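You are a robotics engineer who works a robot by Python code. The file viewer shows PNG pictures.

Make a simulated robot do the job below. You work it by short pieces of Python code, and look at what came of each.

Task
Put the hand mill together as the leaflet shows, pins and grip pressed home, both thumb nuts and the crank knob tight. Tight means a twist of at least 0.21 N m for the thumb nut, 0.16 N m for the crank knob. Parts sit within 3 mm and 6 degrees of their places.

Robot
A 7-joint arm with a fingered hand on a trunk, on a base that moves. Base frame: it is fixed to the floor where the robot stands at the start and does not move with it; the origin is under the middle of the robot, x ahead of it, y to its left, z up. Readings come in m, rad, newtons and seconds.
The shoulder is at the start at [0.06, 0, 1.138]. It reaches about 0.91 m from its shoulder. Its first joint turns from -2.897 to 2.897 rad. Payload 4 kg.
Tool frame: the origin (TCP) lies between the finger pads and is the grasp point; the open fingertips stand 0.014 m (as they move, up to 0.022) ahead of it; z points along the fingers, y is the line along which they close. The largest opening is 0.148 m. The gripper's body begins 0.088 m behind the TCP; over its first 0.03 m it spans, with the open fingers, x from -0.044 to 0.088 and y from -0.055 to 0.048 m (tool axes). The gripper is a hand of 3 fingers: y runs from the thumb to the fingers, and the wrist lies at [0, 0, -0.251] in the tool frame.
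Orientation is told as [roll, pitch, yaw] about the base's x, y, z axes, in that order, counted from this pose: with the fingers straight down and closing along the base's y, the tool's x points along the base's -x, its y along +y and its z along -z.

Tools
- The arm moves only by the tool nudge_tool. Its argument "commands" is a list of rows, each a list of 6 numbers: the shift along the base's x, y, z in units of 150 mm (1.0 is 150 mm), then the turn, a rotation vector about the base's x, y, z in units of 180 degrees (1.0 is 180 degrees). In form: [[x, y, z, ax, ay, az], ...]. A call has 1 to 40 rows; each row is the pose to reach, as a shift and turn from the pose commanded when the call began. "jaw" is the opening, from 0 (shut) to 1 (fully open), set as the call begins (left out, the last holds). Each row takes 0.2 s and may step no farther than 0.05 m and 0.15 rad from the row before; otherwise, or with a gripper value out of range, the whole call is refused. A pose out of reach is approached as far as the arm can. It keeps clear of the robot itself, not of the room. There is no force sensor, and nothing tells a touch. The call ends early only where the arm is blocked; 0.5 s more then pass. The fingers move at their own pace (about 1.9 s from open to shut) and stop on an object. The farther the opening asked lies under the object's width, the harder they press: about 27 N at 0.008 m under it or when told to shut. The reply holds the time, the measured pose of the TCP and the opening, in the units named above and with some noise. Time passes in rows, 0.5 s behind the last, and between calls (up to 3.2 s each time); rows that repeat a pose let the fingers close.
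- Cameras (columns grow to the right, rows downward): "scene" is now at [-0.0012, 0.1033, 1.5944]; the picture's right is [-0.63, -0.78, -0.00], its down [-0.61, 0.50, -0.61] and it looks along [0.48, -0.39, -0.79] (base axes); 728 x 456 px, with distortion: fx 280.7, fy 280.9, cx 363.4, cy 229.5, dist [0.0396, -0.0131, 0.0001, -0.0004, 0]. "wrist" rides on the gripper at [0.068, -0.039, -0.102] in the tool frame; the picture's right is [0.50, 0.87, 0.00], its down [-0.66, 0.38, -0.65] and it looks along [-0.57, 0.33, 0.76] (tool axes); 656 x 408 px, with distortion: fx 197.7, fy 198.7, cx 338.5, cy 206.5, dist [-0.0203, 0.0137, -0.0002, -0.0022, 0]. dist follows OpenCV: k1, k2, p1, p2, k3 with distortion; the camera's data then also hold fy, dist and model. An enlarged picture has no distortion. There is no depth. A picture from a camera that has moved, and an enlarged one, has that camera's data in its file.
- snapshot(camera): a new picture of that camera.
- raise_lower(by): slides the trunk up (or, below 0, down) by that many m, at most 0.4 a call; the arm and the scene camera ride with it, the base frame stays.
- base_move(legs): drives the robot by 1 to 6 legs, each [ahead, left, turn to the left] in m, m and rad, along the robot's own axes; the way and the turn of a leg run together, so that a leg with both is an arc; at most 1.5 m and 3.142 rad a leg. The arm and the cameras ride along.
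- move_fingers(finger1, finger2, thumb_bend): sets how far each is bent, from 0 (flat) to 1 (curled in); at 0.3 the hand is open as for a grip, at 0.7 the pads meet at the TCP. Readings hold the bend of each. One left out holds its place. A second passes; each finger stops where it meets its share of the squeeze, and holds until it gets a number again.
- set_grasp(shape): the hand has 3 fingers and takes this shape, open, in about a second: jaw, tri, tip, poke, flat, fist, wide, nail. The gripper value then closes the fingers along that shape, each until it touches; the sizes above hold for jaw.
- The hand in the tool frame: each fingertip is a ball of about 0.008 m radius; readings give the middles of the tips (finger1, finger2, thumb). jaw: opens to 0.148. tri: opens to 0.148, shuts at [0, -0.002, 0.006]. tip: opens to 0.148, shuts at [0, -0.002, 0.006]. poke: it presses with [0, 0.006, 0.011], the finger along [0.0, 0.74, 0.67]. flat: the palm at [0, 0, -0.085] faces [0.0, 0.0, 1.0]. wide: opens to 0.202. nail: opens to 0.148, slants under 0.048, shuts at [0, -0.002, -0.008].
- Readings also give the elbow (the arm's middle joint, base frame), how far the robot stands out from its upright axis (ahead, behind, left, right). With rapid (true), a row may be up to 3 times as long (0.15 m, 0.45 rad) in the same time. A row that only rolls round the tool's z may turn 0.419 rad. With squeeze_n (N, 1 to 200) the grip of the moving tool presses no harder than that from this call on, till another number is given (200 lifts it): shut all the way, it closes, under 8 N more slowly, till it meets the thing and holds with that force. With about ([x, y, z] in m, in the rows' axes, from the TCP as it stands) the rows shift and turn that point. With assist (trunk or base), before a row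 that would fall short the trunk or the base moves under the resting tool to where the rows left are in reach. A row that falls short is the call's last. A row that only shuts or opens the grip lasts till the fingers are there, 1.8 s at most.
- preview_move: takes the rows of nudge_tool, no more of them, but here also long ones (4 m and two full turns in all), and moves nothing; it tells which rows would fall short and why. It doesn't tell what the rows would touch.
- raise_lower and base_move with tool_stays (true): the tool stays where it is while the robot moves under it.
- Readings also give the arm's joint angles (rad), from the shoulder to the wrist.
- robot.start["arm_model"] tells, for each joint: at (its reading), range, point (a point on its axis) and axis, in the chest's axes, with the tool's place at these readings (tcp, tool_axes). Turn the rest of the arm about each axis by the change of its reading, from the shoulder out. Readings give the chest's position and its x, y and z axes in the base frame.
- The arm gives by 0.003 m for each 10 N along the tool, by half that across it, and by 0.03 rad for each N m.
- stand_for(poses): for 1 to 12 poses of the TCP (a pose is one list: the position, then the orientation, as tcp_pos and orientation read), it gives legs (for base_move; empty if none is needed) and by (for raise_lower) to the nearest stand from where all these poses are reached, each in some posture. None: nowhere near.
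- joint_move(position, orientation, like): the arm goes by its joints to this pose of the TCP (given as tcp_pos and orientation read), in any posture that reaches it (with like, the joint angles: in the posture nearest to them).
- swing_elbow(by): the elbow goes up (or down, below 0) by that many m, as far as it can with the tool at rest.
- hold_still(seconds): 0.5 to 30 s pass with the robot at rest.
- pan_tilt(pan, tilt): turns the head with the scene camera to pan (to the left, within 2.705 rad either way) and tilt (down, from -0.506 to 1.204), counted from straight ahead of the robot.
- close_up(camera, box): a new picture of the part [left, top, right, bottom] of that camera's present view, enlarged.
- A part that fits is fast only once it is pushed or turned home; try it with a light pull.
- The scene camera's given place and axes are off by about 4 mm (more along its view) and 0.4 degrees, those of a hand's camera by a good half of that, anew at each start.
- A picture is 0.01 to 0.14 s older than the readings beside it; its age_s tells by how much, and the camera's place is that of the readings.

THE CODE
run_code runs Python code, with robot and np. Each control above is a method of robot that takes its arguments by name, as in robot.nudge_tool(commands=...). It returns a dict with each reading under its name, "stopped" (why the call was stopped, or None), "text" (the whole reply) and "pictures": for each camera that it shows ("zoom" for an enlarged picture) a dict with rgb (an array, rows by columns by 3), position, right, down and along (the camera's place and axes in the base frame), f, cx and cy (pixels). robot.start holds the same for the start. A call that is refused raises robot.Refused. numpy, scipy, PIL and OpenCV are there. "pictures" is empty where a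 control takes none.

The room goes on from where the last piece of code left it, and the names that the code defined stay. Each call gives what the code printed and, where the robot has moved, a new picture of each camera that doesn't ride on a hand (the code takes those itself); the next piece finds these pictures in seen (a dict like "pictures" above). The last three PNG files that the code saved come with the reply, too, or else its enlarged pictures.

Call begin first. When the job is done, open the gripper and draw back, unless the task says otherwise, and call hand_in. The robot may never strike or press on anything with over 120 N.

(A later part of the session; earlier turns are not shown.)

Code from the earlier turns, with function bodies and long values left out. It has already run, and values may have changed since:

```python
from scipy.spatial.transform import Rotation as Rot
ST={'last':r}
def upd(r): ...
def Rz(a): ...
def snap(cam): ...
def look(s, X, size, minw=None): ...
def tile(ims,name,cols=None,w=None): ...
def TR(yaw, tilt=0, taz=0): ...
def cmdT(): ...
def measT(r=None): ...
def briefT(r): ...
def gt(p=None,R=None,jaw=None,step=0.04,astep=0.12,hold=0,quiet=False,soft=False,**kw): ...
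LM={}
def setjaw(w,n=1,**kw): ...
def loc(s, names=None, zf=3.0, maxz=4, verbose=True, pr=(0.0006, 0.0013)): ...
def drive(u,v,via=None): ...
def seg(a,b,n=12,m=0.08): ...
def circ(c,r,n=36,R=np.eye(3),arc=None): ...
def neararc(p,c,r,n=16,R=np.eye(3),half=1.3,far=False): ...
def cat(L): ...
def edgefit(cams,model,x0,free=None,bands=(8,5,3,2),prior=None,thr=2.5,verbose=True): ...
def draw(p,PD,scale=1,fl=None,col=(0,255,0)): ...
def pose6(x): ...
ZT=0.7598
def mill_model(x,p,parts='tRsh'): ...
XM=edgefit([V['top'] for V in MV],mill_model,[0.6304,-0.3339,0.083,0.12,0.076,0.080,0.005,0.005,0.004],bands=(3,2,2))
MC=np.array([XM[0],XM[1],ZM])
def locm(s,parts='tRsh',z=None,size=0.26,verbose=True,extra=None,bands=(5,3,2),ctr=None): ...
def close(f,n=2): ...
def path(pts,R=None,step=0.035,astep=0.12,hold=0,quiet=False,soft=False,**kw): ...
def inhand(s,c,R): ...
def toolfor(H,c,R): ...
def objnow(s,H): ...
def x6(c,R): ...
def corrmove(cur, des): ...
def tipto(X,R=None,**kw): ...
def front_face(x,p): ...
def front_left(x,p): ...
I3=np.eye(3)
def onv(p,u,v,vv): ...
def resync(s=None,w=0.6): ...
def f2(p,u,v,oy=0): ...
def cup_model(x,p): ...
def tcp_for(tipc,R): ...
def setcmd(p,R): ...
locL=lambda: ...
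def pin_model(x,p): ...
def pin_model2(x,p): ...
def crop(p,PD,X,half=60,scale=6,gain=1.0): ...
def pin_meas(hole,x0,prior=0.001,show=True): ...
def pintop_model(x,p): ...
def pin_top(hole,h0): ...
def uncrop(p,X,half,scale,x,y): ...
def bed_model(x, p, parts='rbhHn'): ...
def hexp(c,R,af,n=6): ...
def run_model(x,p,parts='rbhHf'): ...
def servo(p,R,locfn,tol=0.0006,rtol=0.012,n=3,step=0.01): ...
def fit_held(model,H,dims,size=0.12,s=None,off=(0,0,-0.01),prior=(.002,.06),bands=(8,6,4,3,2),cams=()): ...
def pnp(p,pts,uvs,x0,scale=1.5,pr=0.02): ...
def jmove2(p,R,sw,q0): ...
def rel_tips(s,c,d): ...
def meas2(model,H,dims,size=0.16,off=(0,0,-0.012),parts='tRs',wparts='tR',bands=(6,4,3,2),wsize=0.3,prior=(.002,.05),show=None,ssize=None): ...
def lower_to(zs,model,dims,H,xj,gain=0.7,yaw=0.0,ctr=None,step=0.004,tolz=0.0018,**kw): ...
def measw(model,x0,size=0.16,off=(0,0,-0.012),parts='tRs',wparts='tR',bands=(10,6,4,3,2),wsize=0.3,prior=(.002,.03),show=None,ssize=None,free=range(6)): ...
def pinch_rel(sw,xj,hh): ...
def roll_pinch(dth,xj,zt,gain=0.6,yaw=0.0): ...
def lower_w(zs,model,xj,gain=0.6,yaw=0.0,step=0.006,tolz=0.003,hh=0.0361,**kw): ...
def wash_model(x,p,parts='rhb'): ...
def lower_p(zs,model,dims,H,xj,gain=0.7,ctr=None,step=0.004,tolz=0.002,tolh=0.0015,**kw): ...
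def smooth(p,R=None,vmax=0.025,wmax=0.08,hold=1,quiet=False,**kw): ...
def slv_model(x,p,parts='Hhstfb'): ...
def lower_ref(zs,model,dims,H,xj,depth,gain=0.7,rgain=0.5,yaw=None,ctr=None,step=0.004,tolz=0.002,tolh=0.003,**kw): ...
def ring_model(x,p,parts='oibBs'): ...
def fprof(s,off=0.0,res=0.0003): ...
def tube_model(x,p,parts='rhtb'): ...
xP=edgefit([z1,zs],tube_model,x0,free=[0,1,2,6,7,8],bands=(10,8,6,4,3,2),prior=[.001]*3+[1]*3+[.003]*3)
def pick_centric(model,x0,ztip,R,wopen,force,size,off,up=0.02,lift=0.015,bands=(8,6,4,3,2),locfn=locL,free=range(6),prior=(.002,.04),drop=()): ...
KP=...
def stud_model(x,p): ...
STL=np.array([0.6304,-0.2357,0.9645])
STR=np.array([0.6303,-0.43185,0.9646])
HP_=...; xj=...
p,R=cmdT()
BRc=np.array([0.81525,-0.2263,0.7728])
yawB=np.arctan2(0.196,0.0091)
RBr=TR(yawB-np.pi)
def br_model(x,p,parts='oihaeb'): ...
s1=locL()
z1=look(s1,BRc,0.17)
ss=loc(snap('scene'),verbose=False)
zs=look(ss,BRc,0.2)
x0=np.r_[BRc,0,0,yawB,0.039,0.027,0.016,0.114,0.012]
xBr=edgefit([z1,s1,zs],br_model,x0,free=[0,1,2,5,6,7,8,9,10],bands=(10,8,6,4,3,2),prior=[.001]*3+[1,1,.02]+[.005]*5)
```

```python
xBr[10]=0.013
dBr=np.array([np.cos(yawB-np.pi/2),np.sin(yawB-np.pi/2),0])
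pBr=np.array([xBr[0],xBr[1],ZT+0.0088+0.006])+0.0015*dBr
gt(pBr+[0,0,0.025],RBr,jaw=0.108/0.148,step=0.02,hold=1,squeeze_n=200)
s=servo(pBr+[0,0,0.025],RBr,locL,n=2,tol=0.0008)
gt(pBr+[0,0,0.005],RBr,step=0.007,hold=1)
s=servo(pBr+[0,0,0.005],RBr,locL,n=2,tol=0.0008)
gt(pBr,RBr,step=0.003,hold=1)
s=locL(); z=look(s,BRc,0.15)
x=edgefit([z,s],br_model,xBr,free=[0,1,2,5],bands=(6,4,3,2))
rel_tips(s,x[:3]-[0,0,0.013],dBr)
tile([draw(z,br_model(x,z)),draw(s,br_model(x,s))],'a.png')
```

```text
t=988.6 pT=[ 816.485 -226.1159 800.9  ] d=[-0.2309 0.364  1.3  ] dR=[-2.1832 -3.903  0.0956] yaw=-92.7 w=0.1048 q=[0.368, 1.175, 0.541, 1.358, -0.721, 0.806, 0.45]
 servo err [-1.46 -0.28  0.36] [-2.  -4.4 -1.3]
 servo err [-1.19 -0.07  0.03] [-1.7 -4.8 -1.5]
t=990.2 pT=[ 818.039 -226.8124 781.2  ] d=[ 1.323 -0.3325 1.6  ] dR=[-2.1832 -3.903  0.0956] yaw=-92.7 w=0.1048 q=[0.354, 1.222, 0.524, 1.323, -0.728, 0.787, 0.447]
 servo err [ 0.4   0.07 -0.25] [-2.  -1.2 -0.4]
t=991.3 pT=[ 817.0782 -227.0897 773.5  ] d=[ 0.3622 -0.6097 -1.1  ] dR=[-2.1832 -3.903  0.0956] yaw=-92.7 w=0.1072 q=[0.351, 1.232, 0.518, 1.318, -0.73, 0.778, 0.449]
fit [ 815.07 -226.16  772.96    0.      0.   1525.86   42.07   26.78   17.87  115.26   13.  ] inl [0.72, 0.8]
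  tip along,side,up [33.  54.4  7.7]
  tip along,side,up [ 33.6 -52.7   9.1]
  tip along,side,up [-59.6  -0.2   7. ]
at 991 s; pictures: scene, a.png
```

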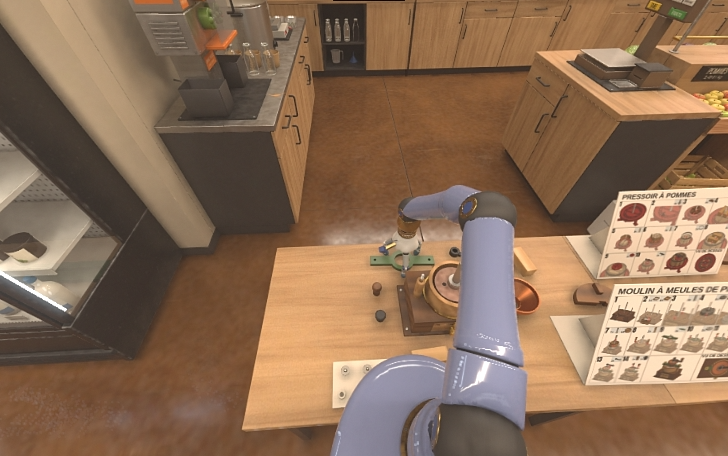

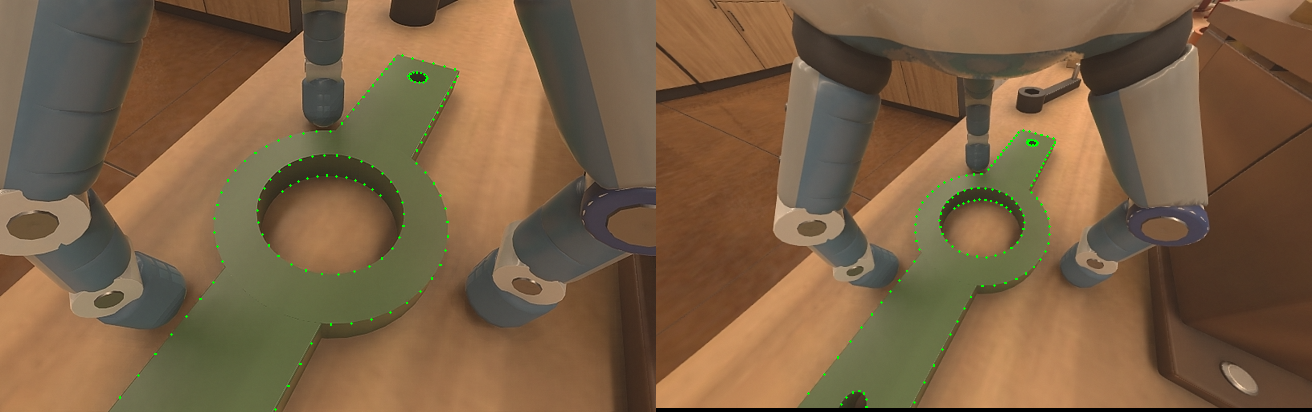

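```python
close(22,n=4)
for k in ['br1','br2']: LM.pop(k,None)
s=locL(); z=look(s,BRc,0.15)
x=edgefit([z,s],br_model,x,free=range(6),bands=(10,6,4,3,2),prior=[.003]*3+[.03]*3+[1]*5)
rel_tips(s,x[:3]-[0,0,0.013],dBr); HB_=inhand(s,*pose6(x)); print(HB_[0]*1000, briefT(ST['last']))
for k in range(2):
    p,R=cmdT(); gt(p+[0,0,0.009],R,step=0.003,hold=1,quiet=True)
    s=locL(); x,s,z,HB_=fit_held(br_model,HB_,xBr[6:],size=0.15,s=s,off=(0,0,0),bands=(10,8,6,4,3,2),cams=[s],prior=(.002,.04))
    print(HB_[0]*1000); rel_tips(s,x[:3]-[0,0,0.013],dBr)
tile([draw(z,br_model(x,z)),draw(s,br_model(x,s))],'a.png')
```

```text
closed w 0.0778 [[ 39.2  22.7   5.9]
 [-38.9  22.5   5.8]
 [  0.4 -49.8   5.9]]
fit [ 815.76 -225.86  774.36    2.14    3.37 1526.22   42.07   26.78   17.87  115.26   13.  ] inl [0.74, 0.8]
  tip along,side,up [24.8 39.1  7.9]
  tip along,side,up [ 24.5 -39.    8.2]
  tip along,side,up [-47.8   0.4   7.6]
[ 0.0417 -2.014   0.787 ] t=993.4 pT=[ 817.1743 -227.0619 773.4  ] d=[ 0.4583 -0.582 -1.2  ] dR=[-0.278 -5.9936 0.0916] yaw=-92.7 w=0.0778 q=[0.351, 1.23, 0.518, 1.319, -0.73, 0.777, 0.449]
fit [ 814.83 -226.3   782.02   -0.25    7.09 1521.81   42.07   26.78   17.87  115.26   13.  ] inl [0.74, 0.81]
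[-0.0255 -2.0921  0.811 ]
  tip along,side,up [24.9 39.2  7.9]
  tip along,side,up [ 24.6 -38.9   8.2]
  tip along,side,up [-47.7   0.5   7.7]
fit [ 815.07 -225.95  791.01   -0.84    8.34 1526.66   42.07   26.78   17.87  115.26   13.  ] inl [0.72, 0.8]
[-0.0429 -2.1664  0.8529]
  tip along,side,up [24.9 39.2  7.9]
  tip along,side,up [ 24.7 -38.9   8.3]
  tip along,side,up [-47.6   0.4   7.8]
at 995 s; pictures: scene, a.png
```

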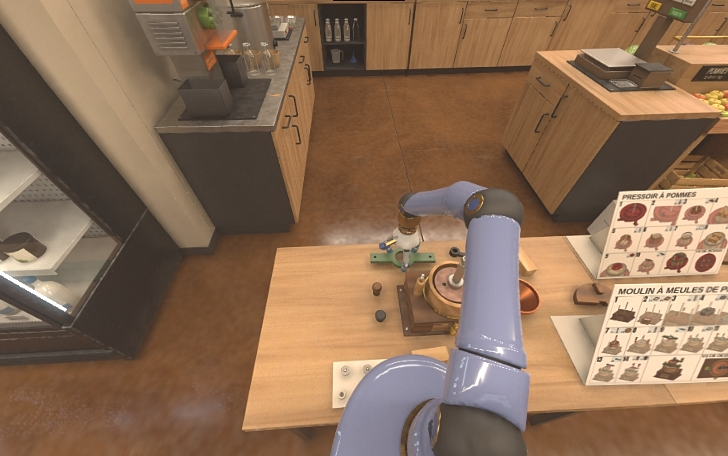

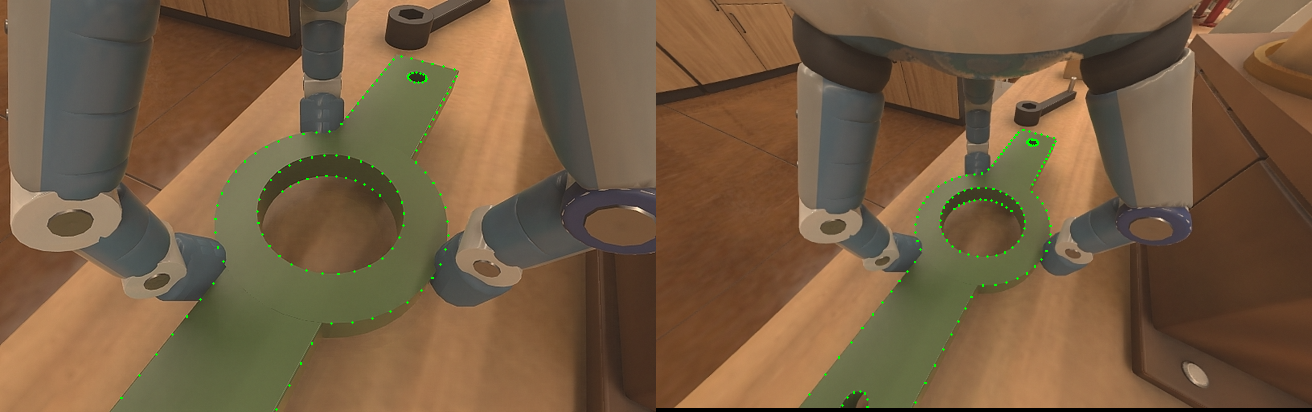

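```python
p1,R1=toolfor(HB_,[0.815,-0.226,1.09],Rz(1.55)); smooth(p1,R1,vmax=0.04)
drive(0.07,-0.21)
s=snap('wrist'); x,s,z,H=fit_held(br_model,HB_,xBr[6:],size=0.15,s=s,off=(0,0,0),cams=[s],prior=(.002,.04)); print(H[0]*1000); HB_=H
BC=(STL+STR)/2; yawS=np.arctan2(STL[1]-STR[1],STL[0]-STR[0])
p1,R1=toolfor(HB_,[BC[0],BC[1],1.085],Rz(yawS)); smooth(p1,R1,vmax=0.035)
upd(robot.pan_tilt(pan=-0.3,tilt=0.8))
def meas_br(H,show='a.png'):
    sw=locm(snap('wrist'),parts='tR',size=0.3,verbose=False)
    ss=locm(snap('scene'),parts='tR',size=0.28,bands=(6,3,2),verbose=False)
    c,R=objnow(sw,H); zw=look(sw,c,0.15); zs=look(ss,c,0.17)
    zh=[look(sw,c+R@np.array([sg*0.098,0,0]),0.05) for sg in(1,-1)]; zh=[z for z in zh if z is not None]
    pr=[.002]*3+[.03]*3+[1]*5
    xw=edgefit([zw,sw],br_model,np.r_[x6(c,R),xBr[6:]],free=range(6),bands=(8,6,4,3,2),prior=pr,verbose=False)
    xj=edgefit([zw,sw,zs],br_model,xw,free=range(6),bands=(4,3,2),prior=pr,verbose=False)
    c,R=pose6(xj); hl=c+R@np.array([0.098,0,-0.013]); hr=c+R@np.array([-0.098,0,-0.013])
    Hn=inhand(sw,*pose6(xw))
    print('top z',round(xj[2]*1000,1),'tilt',(xj[3:5]*1000).round(1),'L',((hl-STL)*1000).round(1),'R',((hr-STR)*1000).round(1),'wrist-joint',((xw-xj)[:6]*1000).round(1),'inhand',(Hn[0]*1000).round(1))
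    if show: tile([draw(z,br_model(xj,z)) for z in (sw,zs)],show)
    return xj,Hn,sw,ss
xj,HB_,sw,ss=meas_br(HB_)
```

```text
t=998.3 pT=[ 815.2637 -226.5724 1089.6  ] d=[-1.8928 -0.5668 -1.2787] dR=[-1.1638 -1.0069 0.9484] yaw=-91.3 w=0.0783 q=[0.476, 0.75, 0.775, 1.241, -0.517, 1.332, 0.291]
robot [ 0.0733 -0.2094  1.1532] head -7.81504431104918e-05 None t=999.9 pT=[ 685.0041 -231.7874 1090.  ] d=[0. 0. 0.] dR=[0. 0. 0.] yaw=-91.2 w=0.0784 q=[0.476, 0.75, 0.775, 1.241, -0.517, 1.332, 0.291]
fit [ 680.28 -233.19 1088.45   -0.4    -2.91 1557.68   42.07   26.78   17.87  115.26   13.  ] inl [0.7, 0.74]
[-1.0333 -3.5414  0.932 ]
t=1001.4 pT=[ 633.2091 -333.638 1085.4  ] d=[-0.6797 -0.8735 -0.5663] dR=[ 5.7264 -2.2335 -0.8369] yaw=-90.5 w=0.0784 q=[0.75, 0.637, 0.775, 1.447, -0.456, 1.232, 0.082]
top z 1083.7 tilt [ 0.6 -7.8] L [ -1.3  -1.2 106.3] R [ -1.5  -1.  106. ] wrist-joint [-0.   0.4  0.5  2.4  7.8  2. ] inhand [-1.  -3.7  0.9]
at 1003 s; pictures: scene, a.png
```

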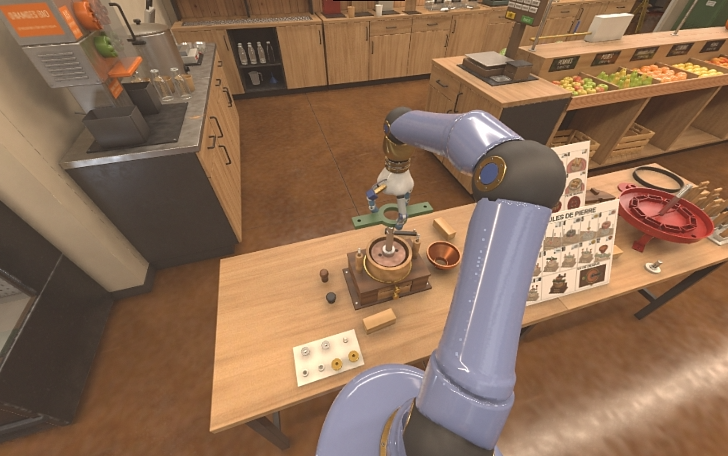

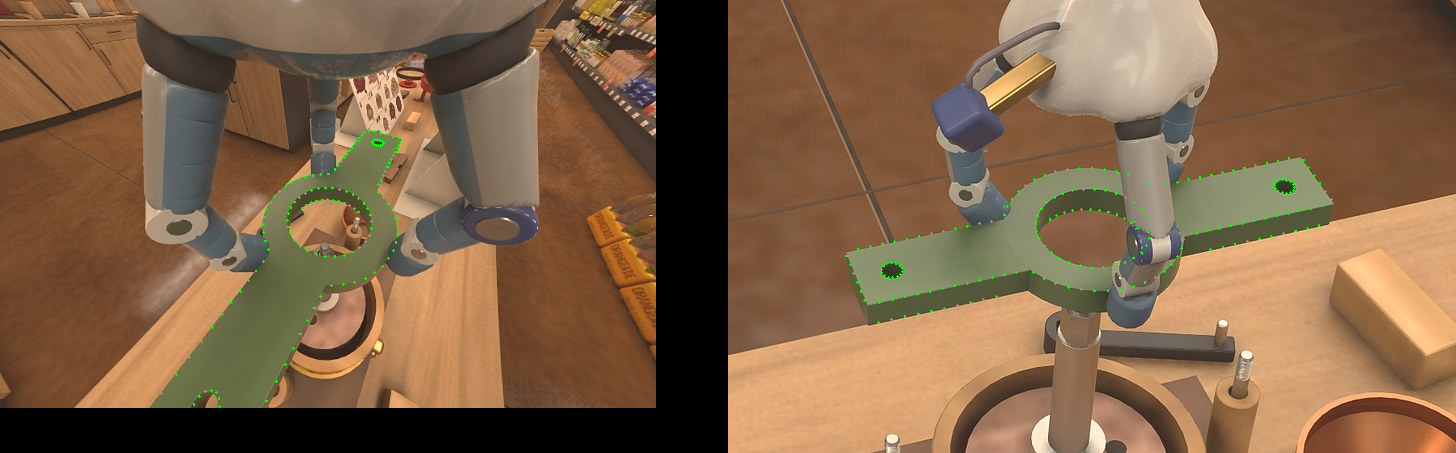

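```python
def lower_br(zs,xj,H,gain=0.7,rgain=0.6,step=0.01,tolz=0.002):
    for zt in zs:
        c,Rc=pose6(xj); des=c+gain*(BC-c); des[2]=zt
        rv=np.array([-xj[3],-xj[4]*0.5,yawS-xj[5]])*rgain
        p,R=corrmove((c,Rc),(des,Rot.from_rotvec(rv).as_matrix()@Rc)); gt(p,R,step=step,hold=1,quiet=True)
        H0=H; xj,H,sw,ss=meas_br(H)
        print('   want',zt*1000,'d',((measT()[0]-cmdT()[0])*1000).round(1))
        if xj[2]-zt>tolz or np.linalg.norm(H[0]-H0[0])>0.002: print('STOP'); break
    return xj,H
xj,HB_=lower_br([1.04,1.0,0.986,0.982,0.980],xj,HB_,tolz=0.003)
```

```text
top z 1040.5 tilt [ 5.5 -6.8] L [-0.1 -0.  63.6] R [ 0.1  0.2 62.4] wrist-joint [-0.   0.   0.2  2.   1.   0. ] inhand [-1.1 -4.3  1. ]
   want 1040.0 d [-0.4  1.   0.3]
top z 999.0 tilt [-0.4 -3.6] L [-2.2 -0.3 21.5] R [-1.7 -0.2 21.5] wrist-joint [-0.  -0.2 -0.4 -1.5 -4.3 -1. ] inhand [-1.3 -4.5  1. ]
   want 1000.0 d [-1.4 -1.   0. ]
top z 986.8 tilt [-9.2 -9.9] L [ 1.6 -0.1  8.4] R [ 1.5  0.  10.1] wrist-joint [0.  0.5 0.9 5.2 2.5 2. ] inhand [-1.2 -4.7  0.9]
   want 986.0 d [ 0.7 -0.9  0.1]
top z 981.9 tilt [ 3.9 -3.3] L [-0.7  0.8  4.8] R [-0.3  1.   3.9] wrist-joint [-0.   0.2  0.4  2.  -0.8  1.2] inhand [-1.3 -4.7  1.1]
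   want 982.0 d [-0.1  0.8  0.4]
top z 980.6 tilt [-3.9 -3. ] L [-1.8 -0.3  2.7] R [-1.2 -0.1  3.4] wrist-joint [0.  0.1 0.4 1.7 2.4 2.3] inhand [-1.2 -4.7  1.2]
   want 980.0 d [-2.1  0.4  0.7]
at 1009 s; pictures: scene, a.png
```

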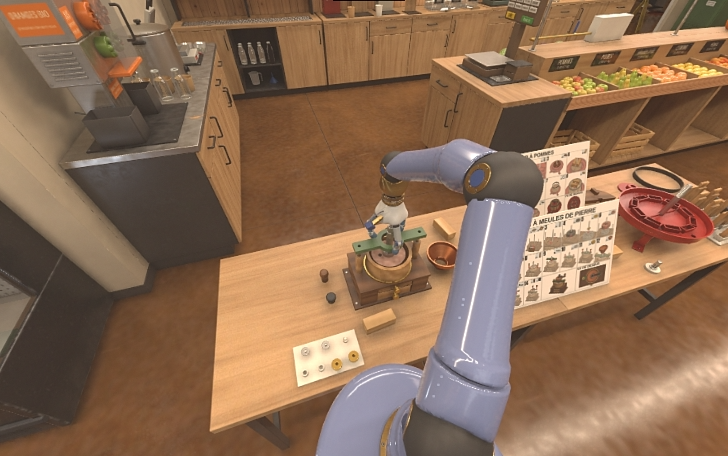

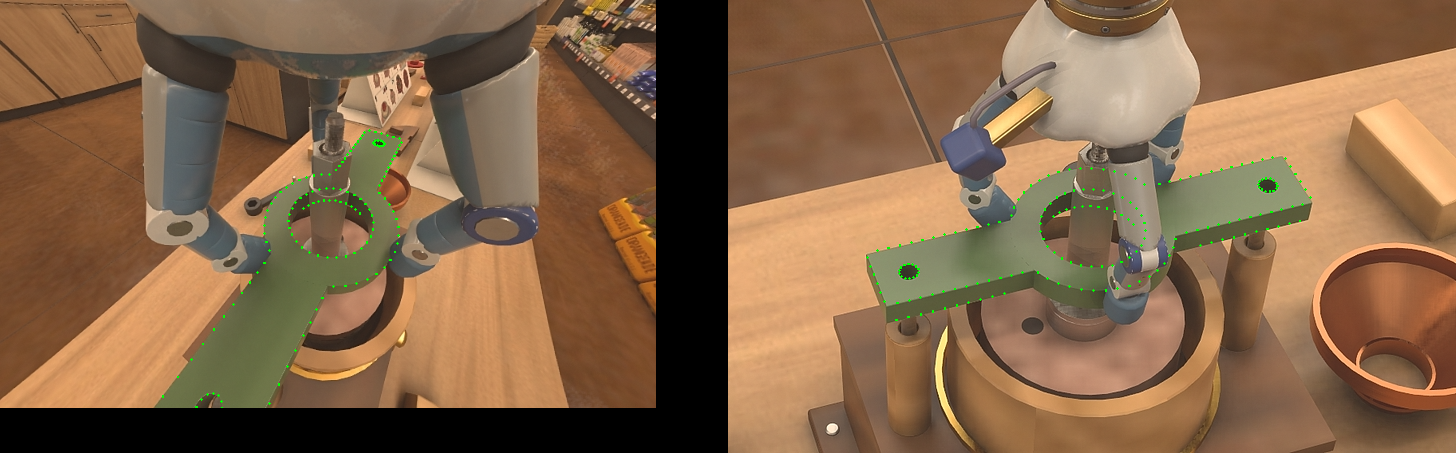

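```python
for k in range(4):
    xj,HB_=lower_br([0.9795],xj,HB_,gain=0.5,rgain=0.0)
    if np.linalg.norm((xj[:3]-BC)[:2])<0.0006: break
xj,HB_=lower_br([0.9765,0.9735,0.970,0.966],xj,HB_,gain=0.4,rgain=0.0,step=0.003,tolz=0.0016)
```

```text
top z 977.4 tilt [-4.1 -2.5] L [ 0.3  0.4 -0.5] R [0.8 0.6 0.2] wrist-joint [0.  0.4 0.6 2.4 4.8 3. ] inhand [-1.2 -4.7  1.1]
   want 979.5 d [-0.8  1.  -1.3]
top z 980.3 tilt [-3.3 -2.5] L [-0.6 -0.4  2.5] R [ 0.1 -0.3  3. ] wrist-joint [0.  0.1 0.4 1.7 1.3 1.3] inhand [-1.2 -4.7  1.1]
   want 979.5 d [-1.5  1.3 -1.4]
top z 977.3 tilt [-3.7 -1. ] L [-0.3 -0.4 -0.6] R [ 0.3 -0.3  0. ] wrist-joint [0.  0.2 0.4 1.6 1.3 1.4] inhand [-1.2 -4.7  1.1]
   want 976.5 d [-1.1  0.4 -0.6]
top z 973.2 tilt [-4.  -4.4] L [ 0.1 -0.3 -4.7] R [ 1.2 -0.2 -4.1] wrist-joint [0.  0.2 0.4 1.1 1.5 2.1] inhand [-1.1 -4.9  1. ]
   want 973.5 d [-0.6 -0.  -0.8]
top z 968.9 tilt [-4.3 -3.8] L [-0.6  0.  -9.1] R [ 0.6  0.2 -8.3] wrist-joint [0.  0.2 0.3 1.1 1.9 2.1] inhand [-1.1 -4.9  1.1]
   want 970.0 d [-0.7 -0.2 -2. ]
top z 966.5 tilt [-2.2 -1.9] L [ -0.7  -1.  -11.2] R [  0.3  -0.8 -10.9] wrist-joint [-0.   0.1  0.3  1.5  0.2  0.8] inhand [-1.1 -4.9  1. ]
   want 966.0 d [-1.7 -0.7 -1.9]
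at 1013 s; pictures: scene, a.png
```

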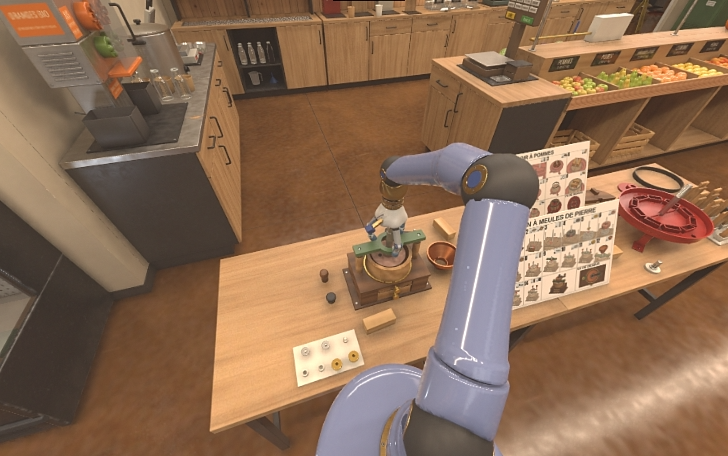

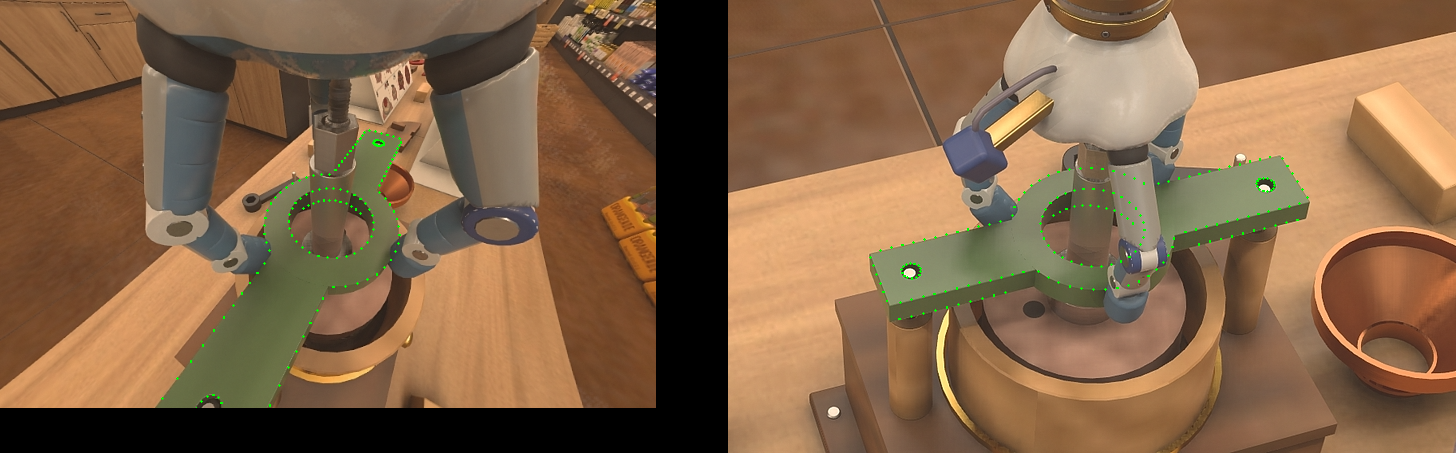

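```python
xj,HB_=lower_br([0.963],xj,HB_,gain=0.4,rgain=0.0,step=0.003,tolz=0.0016)
setjaw(0.105,n=4)
upd(robot.hold_still(seconds=1.0))
sw=locm(snap('wrist'),parts='tR',size=0.3,verbose=False)
H=inhand(sw,[BC[0],BC[1],0.9475],Rz(yawS))
xBrF,_,sw,ss=meas_br(H)
```

```text
top z 962.8 tilt [-4.4 -3.8] L [ -0.4  -0.4 -15.1] R [  0.   -0.2 -14.3] wrist-joint [0.  0.2 0.5 2.6 1.4 2.2] inhand [-1.2 -5.   1.1]
   want 963.0 d [ 0.1  0.1 -1.7]
top z 947.8 tilt [-1.   1.2] L [  0.6  -1.3 -29.8] R [ -0.2  -1.2 -29.7] wrist-joint [-0.   0.1  0.4  2.1  3.3  0.8] inhand [-1.9 -3.8 16.3]
at 1016 s; pictures: scene, a.png
```

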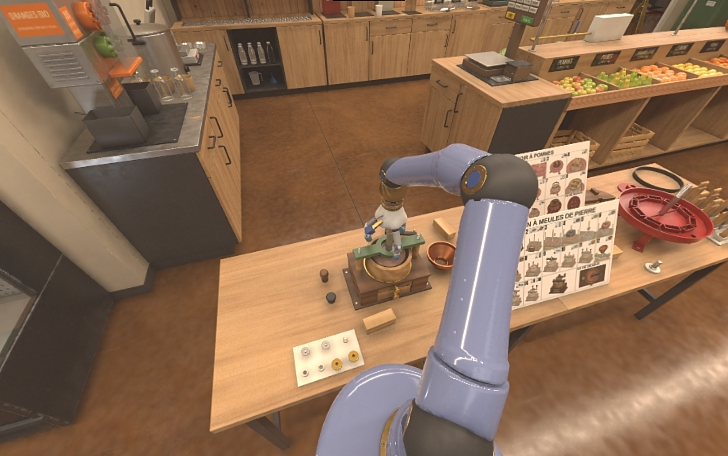

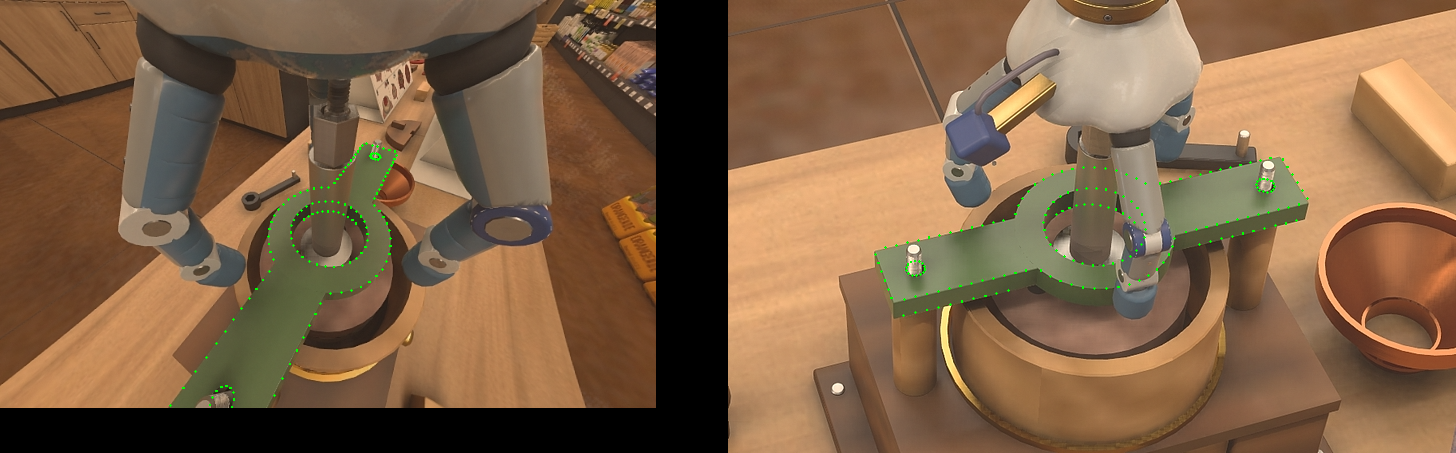

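```python
p,R=cmdT(); gt([p[0],p[1],1.085],R,step=0.03)
gt([0.54,-0.2,1.085],TR(np.radians(-60)),step=0.04,jaw=0.045/0.148)
drive(0.03,-0.17)
W2=np.array([0.4579,-0.0787,0.777]); W1=np.array([0.4578,-0.0186,0.777]); RW=TR(np.radians(-60))
path([(W2+[0,0,0.2],RW),(W2+[0,0,0.06],RW)],step=0.04,hold=1)
upd(robot.pan_tilt(pan=0.0,tilt=0.95))
s1=locL(); za=[look(s1,W,0.05) for W in (W1,W2)]
gt(W2+[-0.03,0.02,0.035],RW,hold=1,step=0.02)
s2=locL(); zb=[look(s2,W,0.05) for W in (W1,W2)]
xws=[]; ims=[]
for W,a,b in zip((W1,W2),za,zb):
    x0=np.r_[W,0,0,0,0.012,0.0047,0.003]
    x=edgefit([a,b],wash_model,x0,free=[0,1,2,6,7,8],bands=(14,10,6,4,3,2)); xws.append(x)
    ims+=[draw(a,wash_model(x,a)),draw(b,wash_model(x,b))]
tile(ims,'a.png',cols=2)
```

```text
t=1017.8 pT=[ 636.5275 -331.4316 1085.4  ] d=[0.2496 0.6201 0.4  ] dR=[-0.8913 0.4002 0.5863] yaw=-90.5 w=0.1045 q=[0.724, 0.654, 0.766, 1.421, -0.464, 1.251, 0.091]
t=1019.2 pT=[ 539.6996 -198.5668 1085.5  ] d=[-0.3004 1.4332 0.5  ] dR=[0.3646 1.3664 2.0981] yaw=-59.9 w=0.0477 q=[0.836, 0.393, 1.056, 1.894, -0.386, 1.08, -0.154]
robot [ 0.0281 -0.1718  1.1529] head -0.0018501179395494227 None t=1020.5 pT=[ 494.5459 -160.3879 1084.  ] d=[0. 0. 0.] dR=[0. 0. 0.] yaw=-59.9 w=0.0441 q=[0.838, 0.394, 1.056, 1.89, -0.384, 1.084, -0.155]
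t=1022.7 pT=[458.6542 -81.4437 837.3  ] d=[ 0.7542 -2.7437 0.3  ] dR=[3.8283 3.3681 1.1  ] yaw=-59.9 w=0.0443 q=[0.229, 0.803, 0.541, 2.115, -0.922, 0.478, 0.506]
t=1025.1 pT=[427.8198 -61.5104 814.1  ] d=[-0.0802 -2.8104 2.1  ] dR=[3.8283 3.3681 1.1  ] yaw=-59.9 w=0.0443 q=[0.075, 0.812, 0.431, 2.189, -1.026, 0.358, 0.703]
fit [457.32 -18.7  778.57   0.     0.     0.    11.77   4.6    4.47] inl [0.86, 0.13]
fit [457.92 -78.7  776.9    0.     0.     0.    11.8    4.71   4.43] inl [0.93, 0.88]
at 1025 s; pictures: scene, a.png
```

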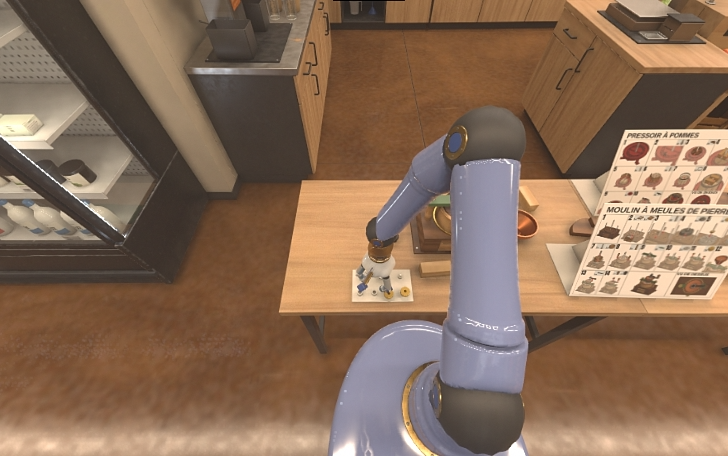

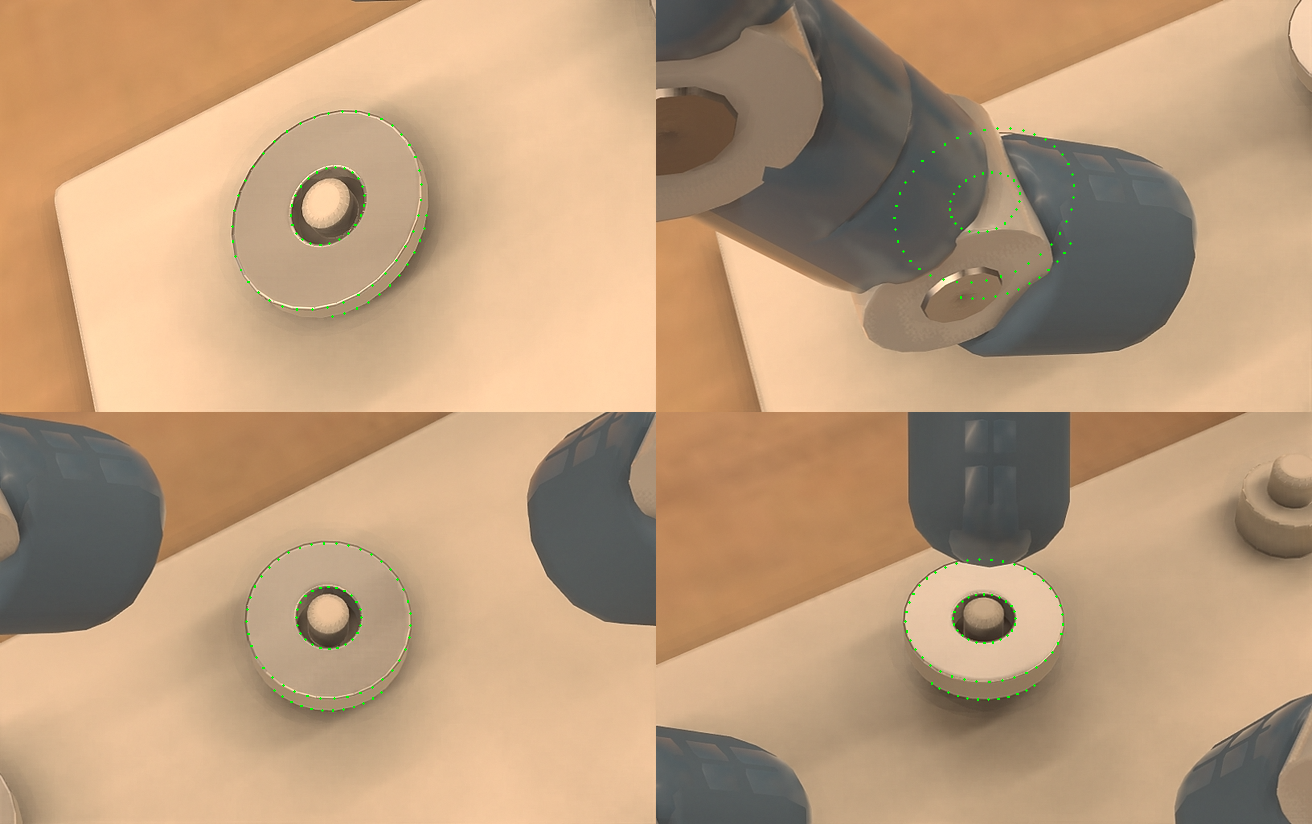

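```python
xW2=xws[1].copy(); xW2[8]=0.0042
x,HW=pick_centric(wash_model,xW2,0.7752,RW,0.038,6,0.06,(0,0,0),up=0.012,lift=0.012,bands=(14,10,6,4,3,2),free=range(5),prior=(.002,.05),drop=['w2'])
assert x[2]>0.785
path([(cmdT()[0]+[0,0,0.1],RW),([0.50,-0.15,1.0],RW),([STL[0],STL[1],0.99],RW)],step=0.035,hold=1)
upd(robot.pan_tilt(pan=-0.2,tilt=0.8))
BRM=lambda p: br_model(xBrF,p,'oiae')
def meas3(model,H,dims,size=0.06,off=(0,0,-0.005),bands=(10,6,4,3,2),prior=(.002,.05),show='a.png',ssize=0.1,ctr=None,wsize=0.22,**kw):
    # as meas2, with the placed bridge as a further reference
    cz=np.array([MC[0],MC[1],0.92]) if ctr is None else np.array(ctr)
    sw=locm(snap('wrist'),parts='t',size=wsize,verbose=False,extra=BRM,ctr=cz)
    ss=locm(snap('scene'),parts='t',size=0.28,bands=(6,3,2),verbose=False,extra=BRM,ctr=[MC[0],MC[1],0.9])
    c,R=objnow(sw,H); zw=look(sw,c+np.array(off),size); zs=look(ss,c+np.array(off),ssize or size)
    pr=[prior[0]]*3+[prior[1]]*3+[1]*len(dims)
    xw=edgefit([zw],model,np.r_[x6(c,R),dims],free=range(6),bands=bands,prior=pr,verbose=False)
    xj=edgefit([zw,zs],model,xw,free=range(6),bands=(4,3,2),prior=pr,verbose=False)
    Hn=inhand(sw,*pose6(xw)); o=np.r_[MC[0],MC[1],0,0,0,0]
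    print('wrist',((xw[:6]-o)*1000).round(1),'joint',((xj[:6]-o)*1000).round(1),'inhand',(Hn[0]*1000).round(1))
    if show: tile([draw(zw,model(xj,zw)),draw(zs,model(xj,zs))],show)
    return xj,Hn,sw,ss
xj,HW,sw,ss=meas3(wash_model,HW,xW2[6:])
tile([draw(sw['z'],cat([mill_model(XM,sw['z'],'t'),BRM(sw['z'])])),draw(ss['z'],cat([mill_model(XM,ss['z'],'t'),BRM(ss['z'])]))],'c.png')
```

```text
servo err [-0.4  -1.67 -0.27] [3.2 3.7 0.2]
 servo err [-0.47 -1.12  0.39] [2.1 3.9 0.6]
 servo err [-0.14  0.68 -0.19] [4.1 4.  0.3]
 servo err [-0.01  0.52 -0.83] [4.3 3.8 0.2]
 servo err [ 0.15  0.07 -0.29] [1.5 1.3 1.1]
closed w 0.0199 [[ 13.5   8.8   5.9]
 [-16.3   9.2   5.6]
 [ -0.1 -16.3   4.7]]
fit [459.47 -80.09 777.33   2.25   1.37   0.    11.8    4.71   4.2 ] inl [0.78]
fit [459.49 -80.36 789.78   2.14  -0.92  -1.33  11.8    4.71   4.2 ] inl [0.68]
inhand [-1.8959  0.8532  3.973 ]
t=1034.3 pT=[ 633.1643 -237.1694 992.6  ] d=[ 2.7643 -1.4694 2.6  ] dR=[4.1936 4.7343 1.1035] yaw=-59.9 w=0.0198 q=[0.592, 0.881, 0.799, 1.379, -0.644, 1.155, -0.239]
wrist [  2.7  96.4 988.2 -30.    4.8  -1.8] joint [  2.6  96.4 988.2 -26.3   9.8  -1.5] inhand [-1.4  1.1  4. ]
at 1035 s; pictures: scene, b.png, a.png, c.png
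```

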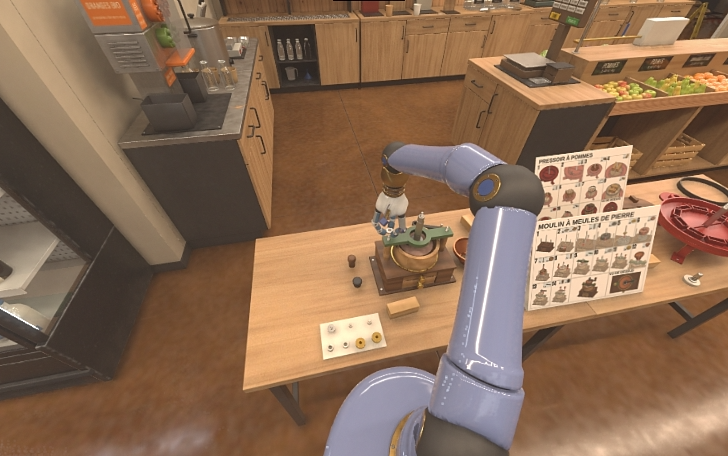

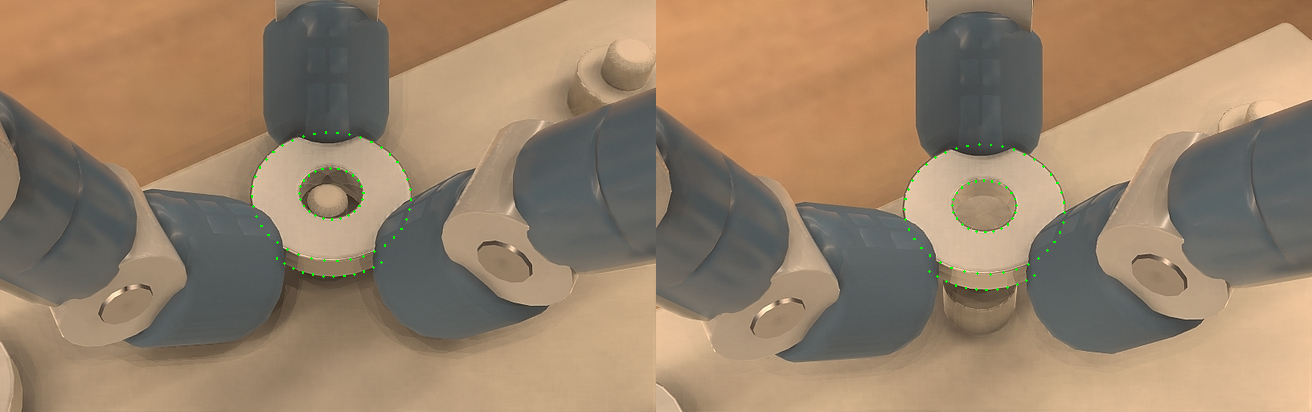

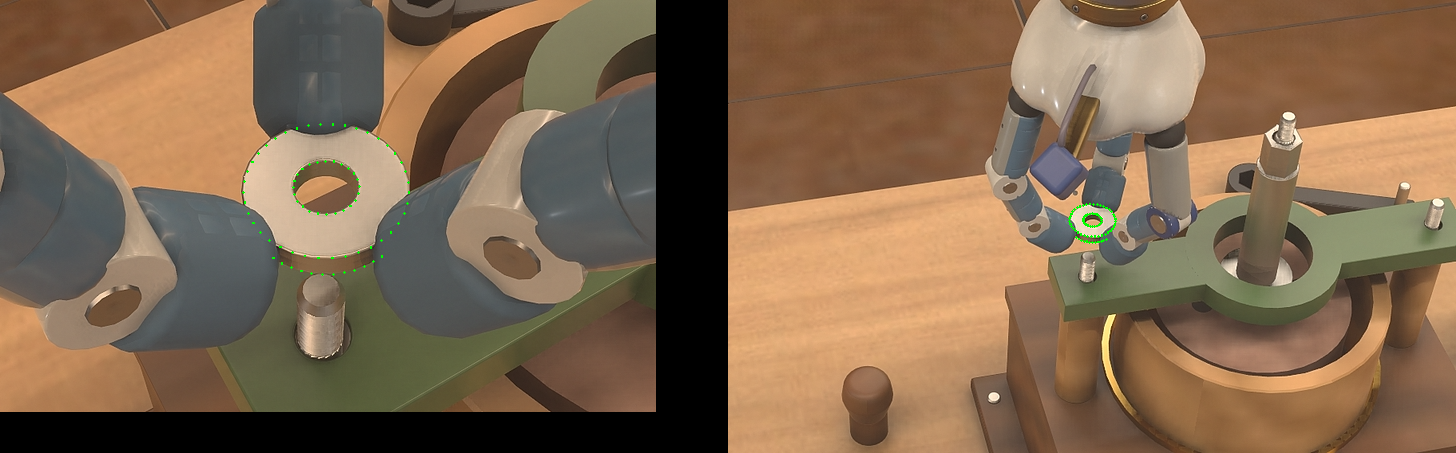

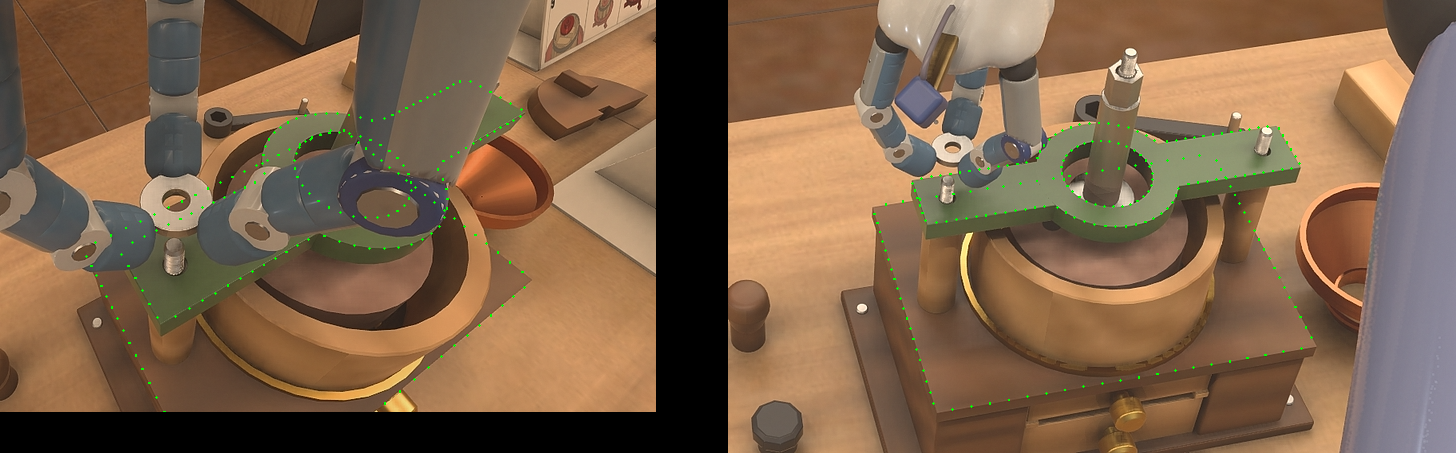

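```python
meas2_old=meas2; meas2=meas3
xj,HW=lower_p([0.977,0.973,0.9705,0.9675,0.964,0.960],wash_model,xW2[6:],HW,xj,ctr=STL,gain=0.6,tolz=0.002)
```

```text
wrist [  1.2  97.7 976.  -28.1   5.8  -1.4] joint [  1.5  97.6 975.5 -33.3  -0.3  -1.4] inhand [-1.8  1.   4. ]
   want 977.0 d [ 1.9 -0.   2.4] off [ 1.6 -0.6]
wrist [ -0.1  98.  973.9 -34.5   7.3  -2.4] joint [  0.1  97.9 973.5 -39.8   3.9  -2.4] inhand [-1.6  1.   4. ]
   want 973.0 d [ 1.3 -0.3  2.6] off [ 0.2 -0.3]
wrist [ -1.   98.2 970.5 -35.8   5.9  -2.7] joint [ -1.   98.2 970.5 -34.4   8.7  -2.7] inhand [-1.6  1.   4. ]
   want 970.5 d [ 1.  -0.   1.5] off [-0.9  0.1]
wrist [ -0.1  98.2 967.2 -35.3   9.4  -0.4] joint [ -0.1  98.1 967.2 -34.3  10.9  -0.1] inhand [-1.6  0.9  3.9]
   want 967.5 d [ 1.3 -1.3  1.7] off [0. 0.]
wrist [ -0.2  97.5 964.4 -32.5   6.    0.5] joint [ -0.3  97.5 964.6 -30.3  13.9   0.9] inhand [-1.5  1.   3.9]
   want 964.0 d [ 0.9 -1.   1.5] off [-0.3 -0.6]
wrist [  0.1  98.4 958.6 -39.5   1.3  -0.9] joint [  0.   98.4 958.8 -35.8   6.5  -0.6] inhand [-1.5  1.   3.9]
   want 960.0 d [ 1.3  0.1 -0.4] off [0.1 0.3]
at 1039 s; pictures: scene, a.png
```

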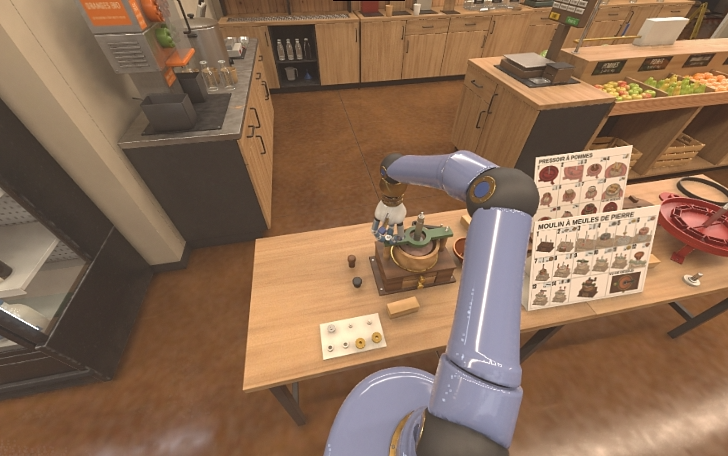

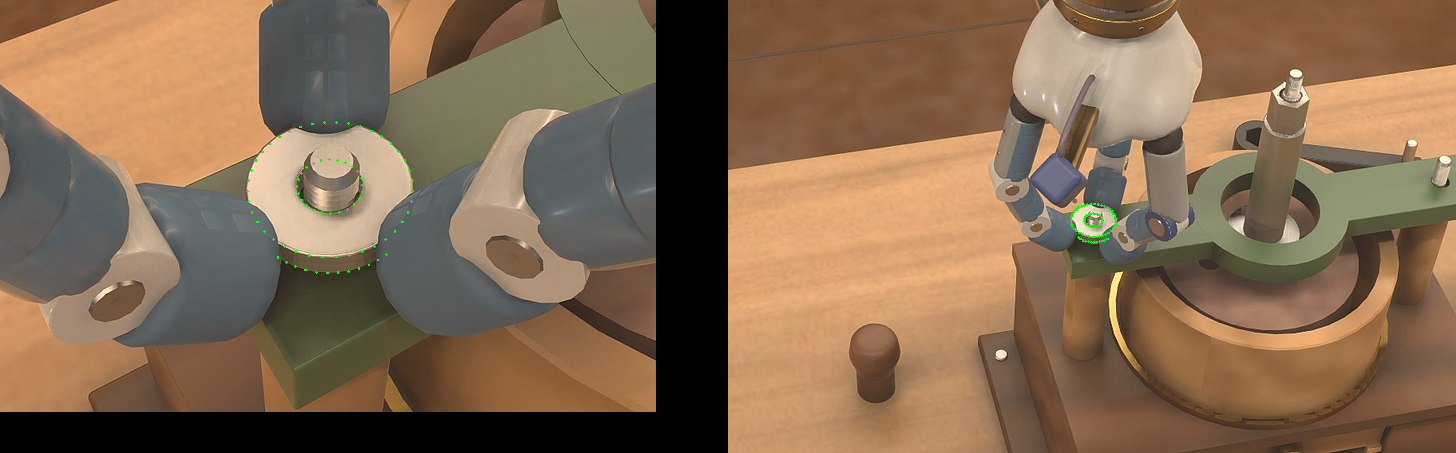

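```python
setjaw(0.042,n=4)
p,R=cmdT(); gt(p+[0,0,0.02],R,step=0.01,hold=1)
sw=snap('wrist'); xWL,_,sw,ss=meas3(wash_model,inhand(sw,[STL[0],STL[1],0.952],I3),xW2[6:],show='c.png')
RW0=TR(0.0)
path([(cmdT()[0]+[0,0.01,0.04],RW),([0.50,-0.10,0.98],TR(-0.5)),(W1+[0,0,0.05],RW0)],step=0.04,hold=1)
s=locL(); z=look(s,W1,0.05)
xW1=edgefit([z],wash_model,np.r_[W1,0,0,0,xW2[6:]],free=[0,1],bands=(14,10,6,4,3,2))
x,HW=pick_centric(wash_model,xW1,0.7752,RW0,0.038,6,0.06,(0,0,0),up=0.012,lift=0.012,bands=(14,10,6,4,3,2),free=range(5),prior=(.002,.05),drop=['w1'])
```

```text
t=1042.1 pT=[ 628.4191 -234.7917 983.6  ] d=[-0.0174 -0.9338 1.066 ] dR=[3.464 2.0002 0.0976] yaw=-60.0 w=0.0416 q=[0.585, 0.88, 0.784, 1.403, -0.642, 1.126, -0.232]
wrist [ -0.   98.6 952.8  -6.5  -0.   -0.7] joint [  0.3  98.4 952.1  -9.1 -12.   -0.9] inhand [-2.1  0.7 30.8]
t=1045.2 pT=[456.9929 -18.3307 829.7  ] d=[-0.8071 0.2693 2.7  ] dR=[ 1.9999 -1.0001 -0.099 ] yaw=-0.0 w=0.0416 q=[0.23, 0.955, 0.756, 2.046, -1.164, 0.654, -0.234]
fit [457.69 -18.61 777.     0.     0.     0.    11.8    4.71   4.2 ] inl [0.79]
 servo err [-1.23 -0.03  1.21] [ 0.9 -0.7 -0.5]
 servo err [ 1.51  0.09 -1.45] [ 0.8 -0.6 -1.2]
 servo err [ 0.13 -0.89  1.68] [ 2.  -1.1 -0.4]
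 servo err [ 0.39  0.1  -0.13] [ 1.4 -1.7 -1. ]
closed w 0.0181 [[ 15.2   8.9   5.7]
 [-15.2   6.6   6.4]
 [ -0.3 -15.9   6. ]]
fit [456.7  -16.24 777.4   14.77 -19.65   0.    11.8    4.71   4.2 ] inl [0.8]
fit [455.7  -15.72 791.32  21.09 -26.52  -0.17  11.8    4.71   4.2 ] inl [0.68]
inhand [1.4151 1.65   2.3086]
at 1051 s; pictures: scene, c.png, b.png
```

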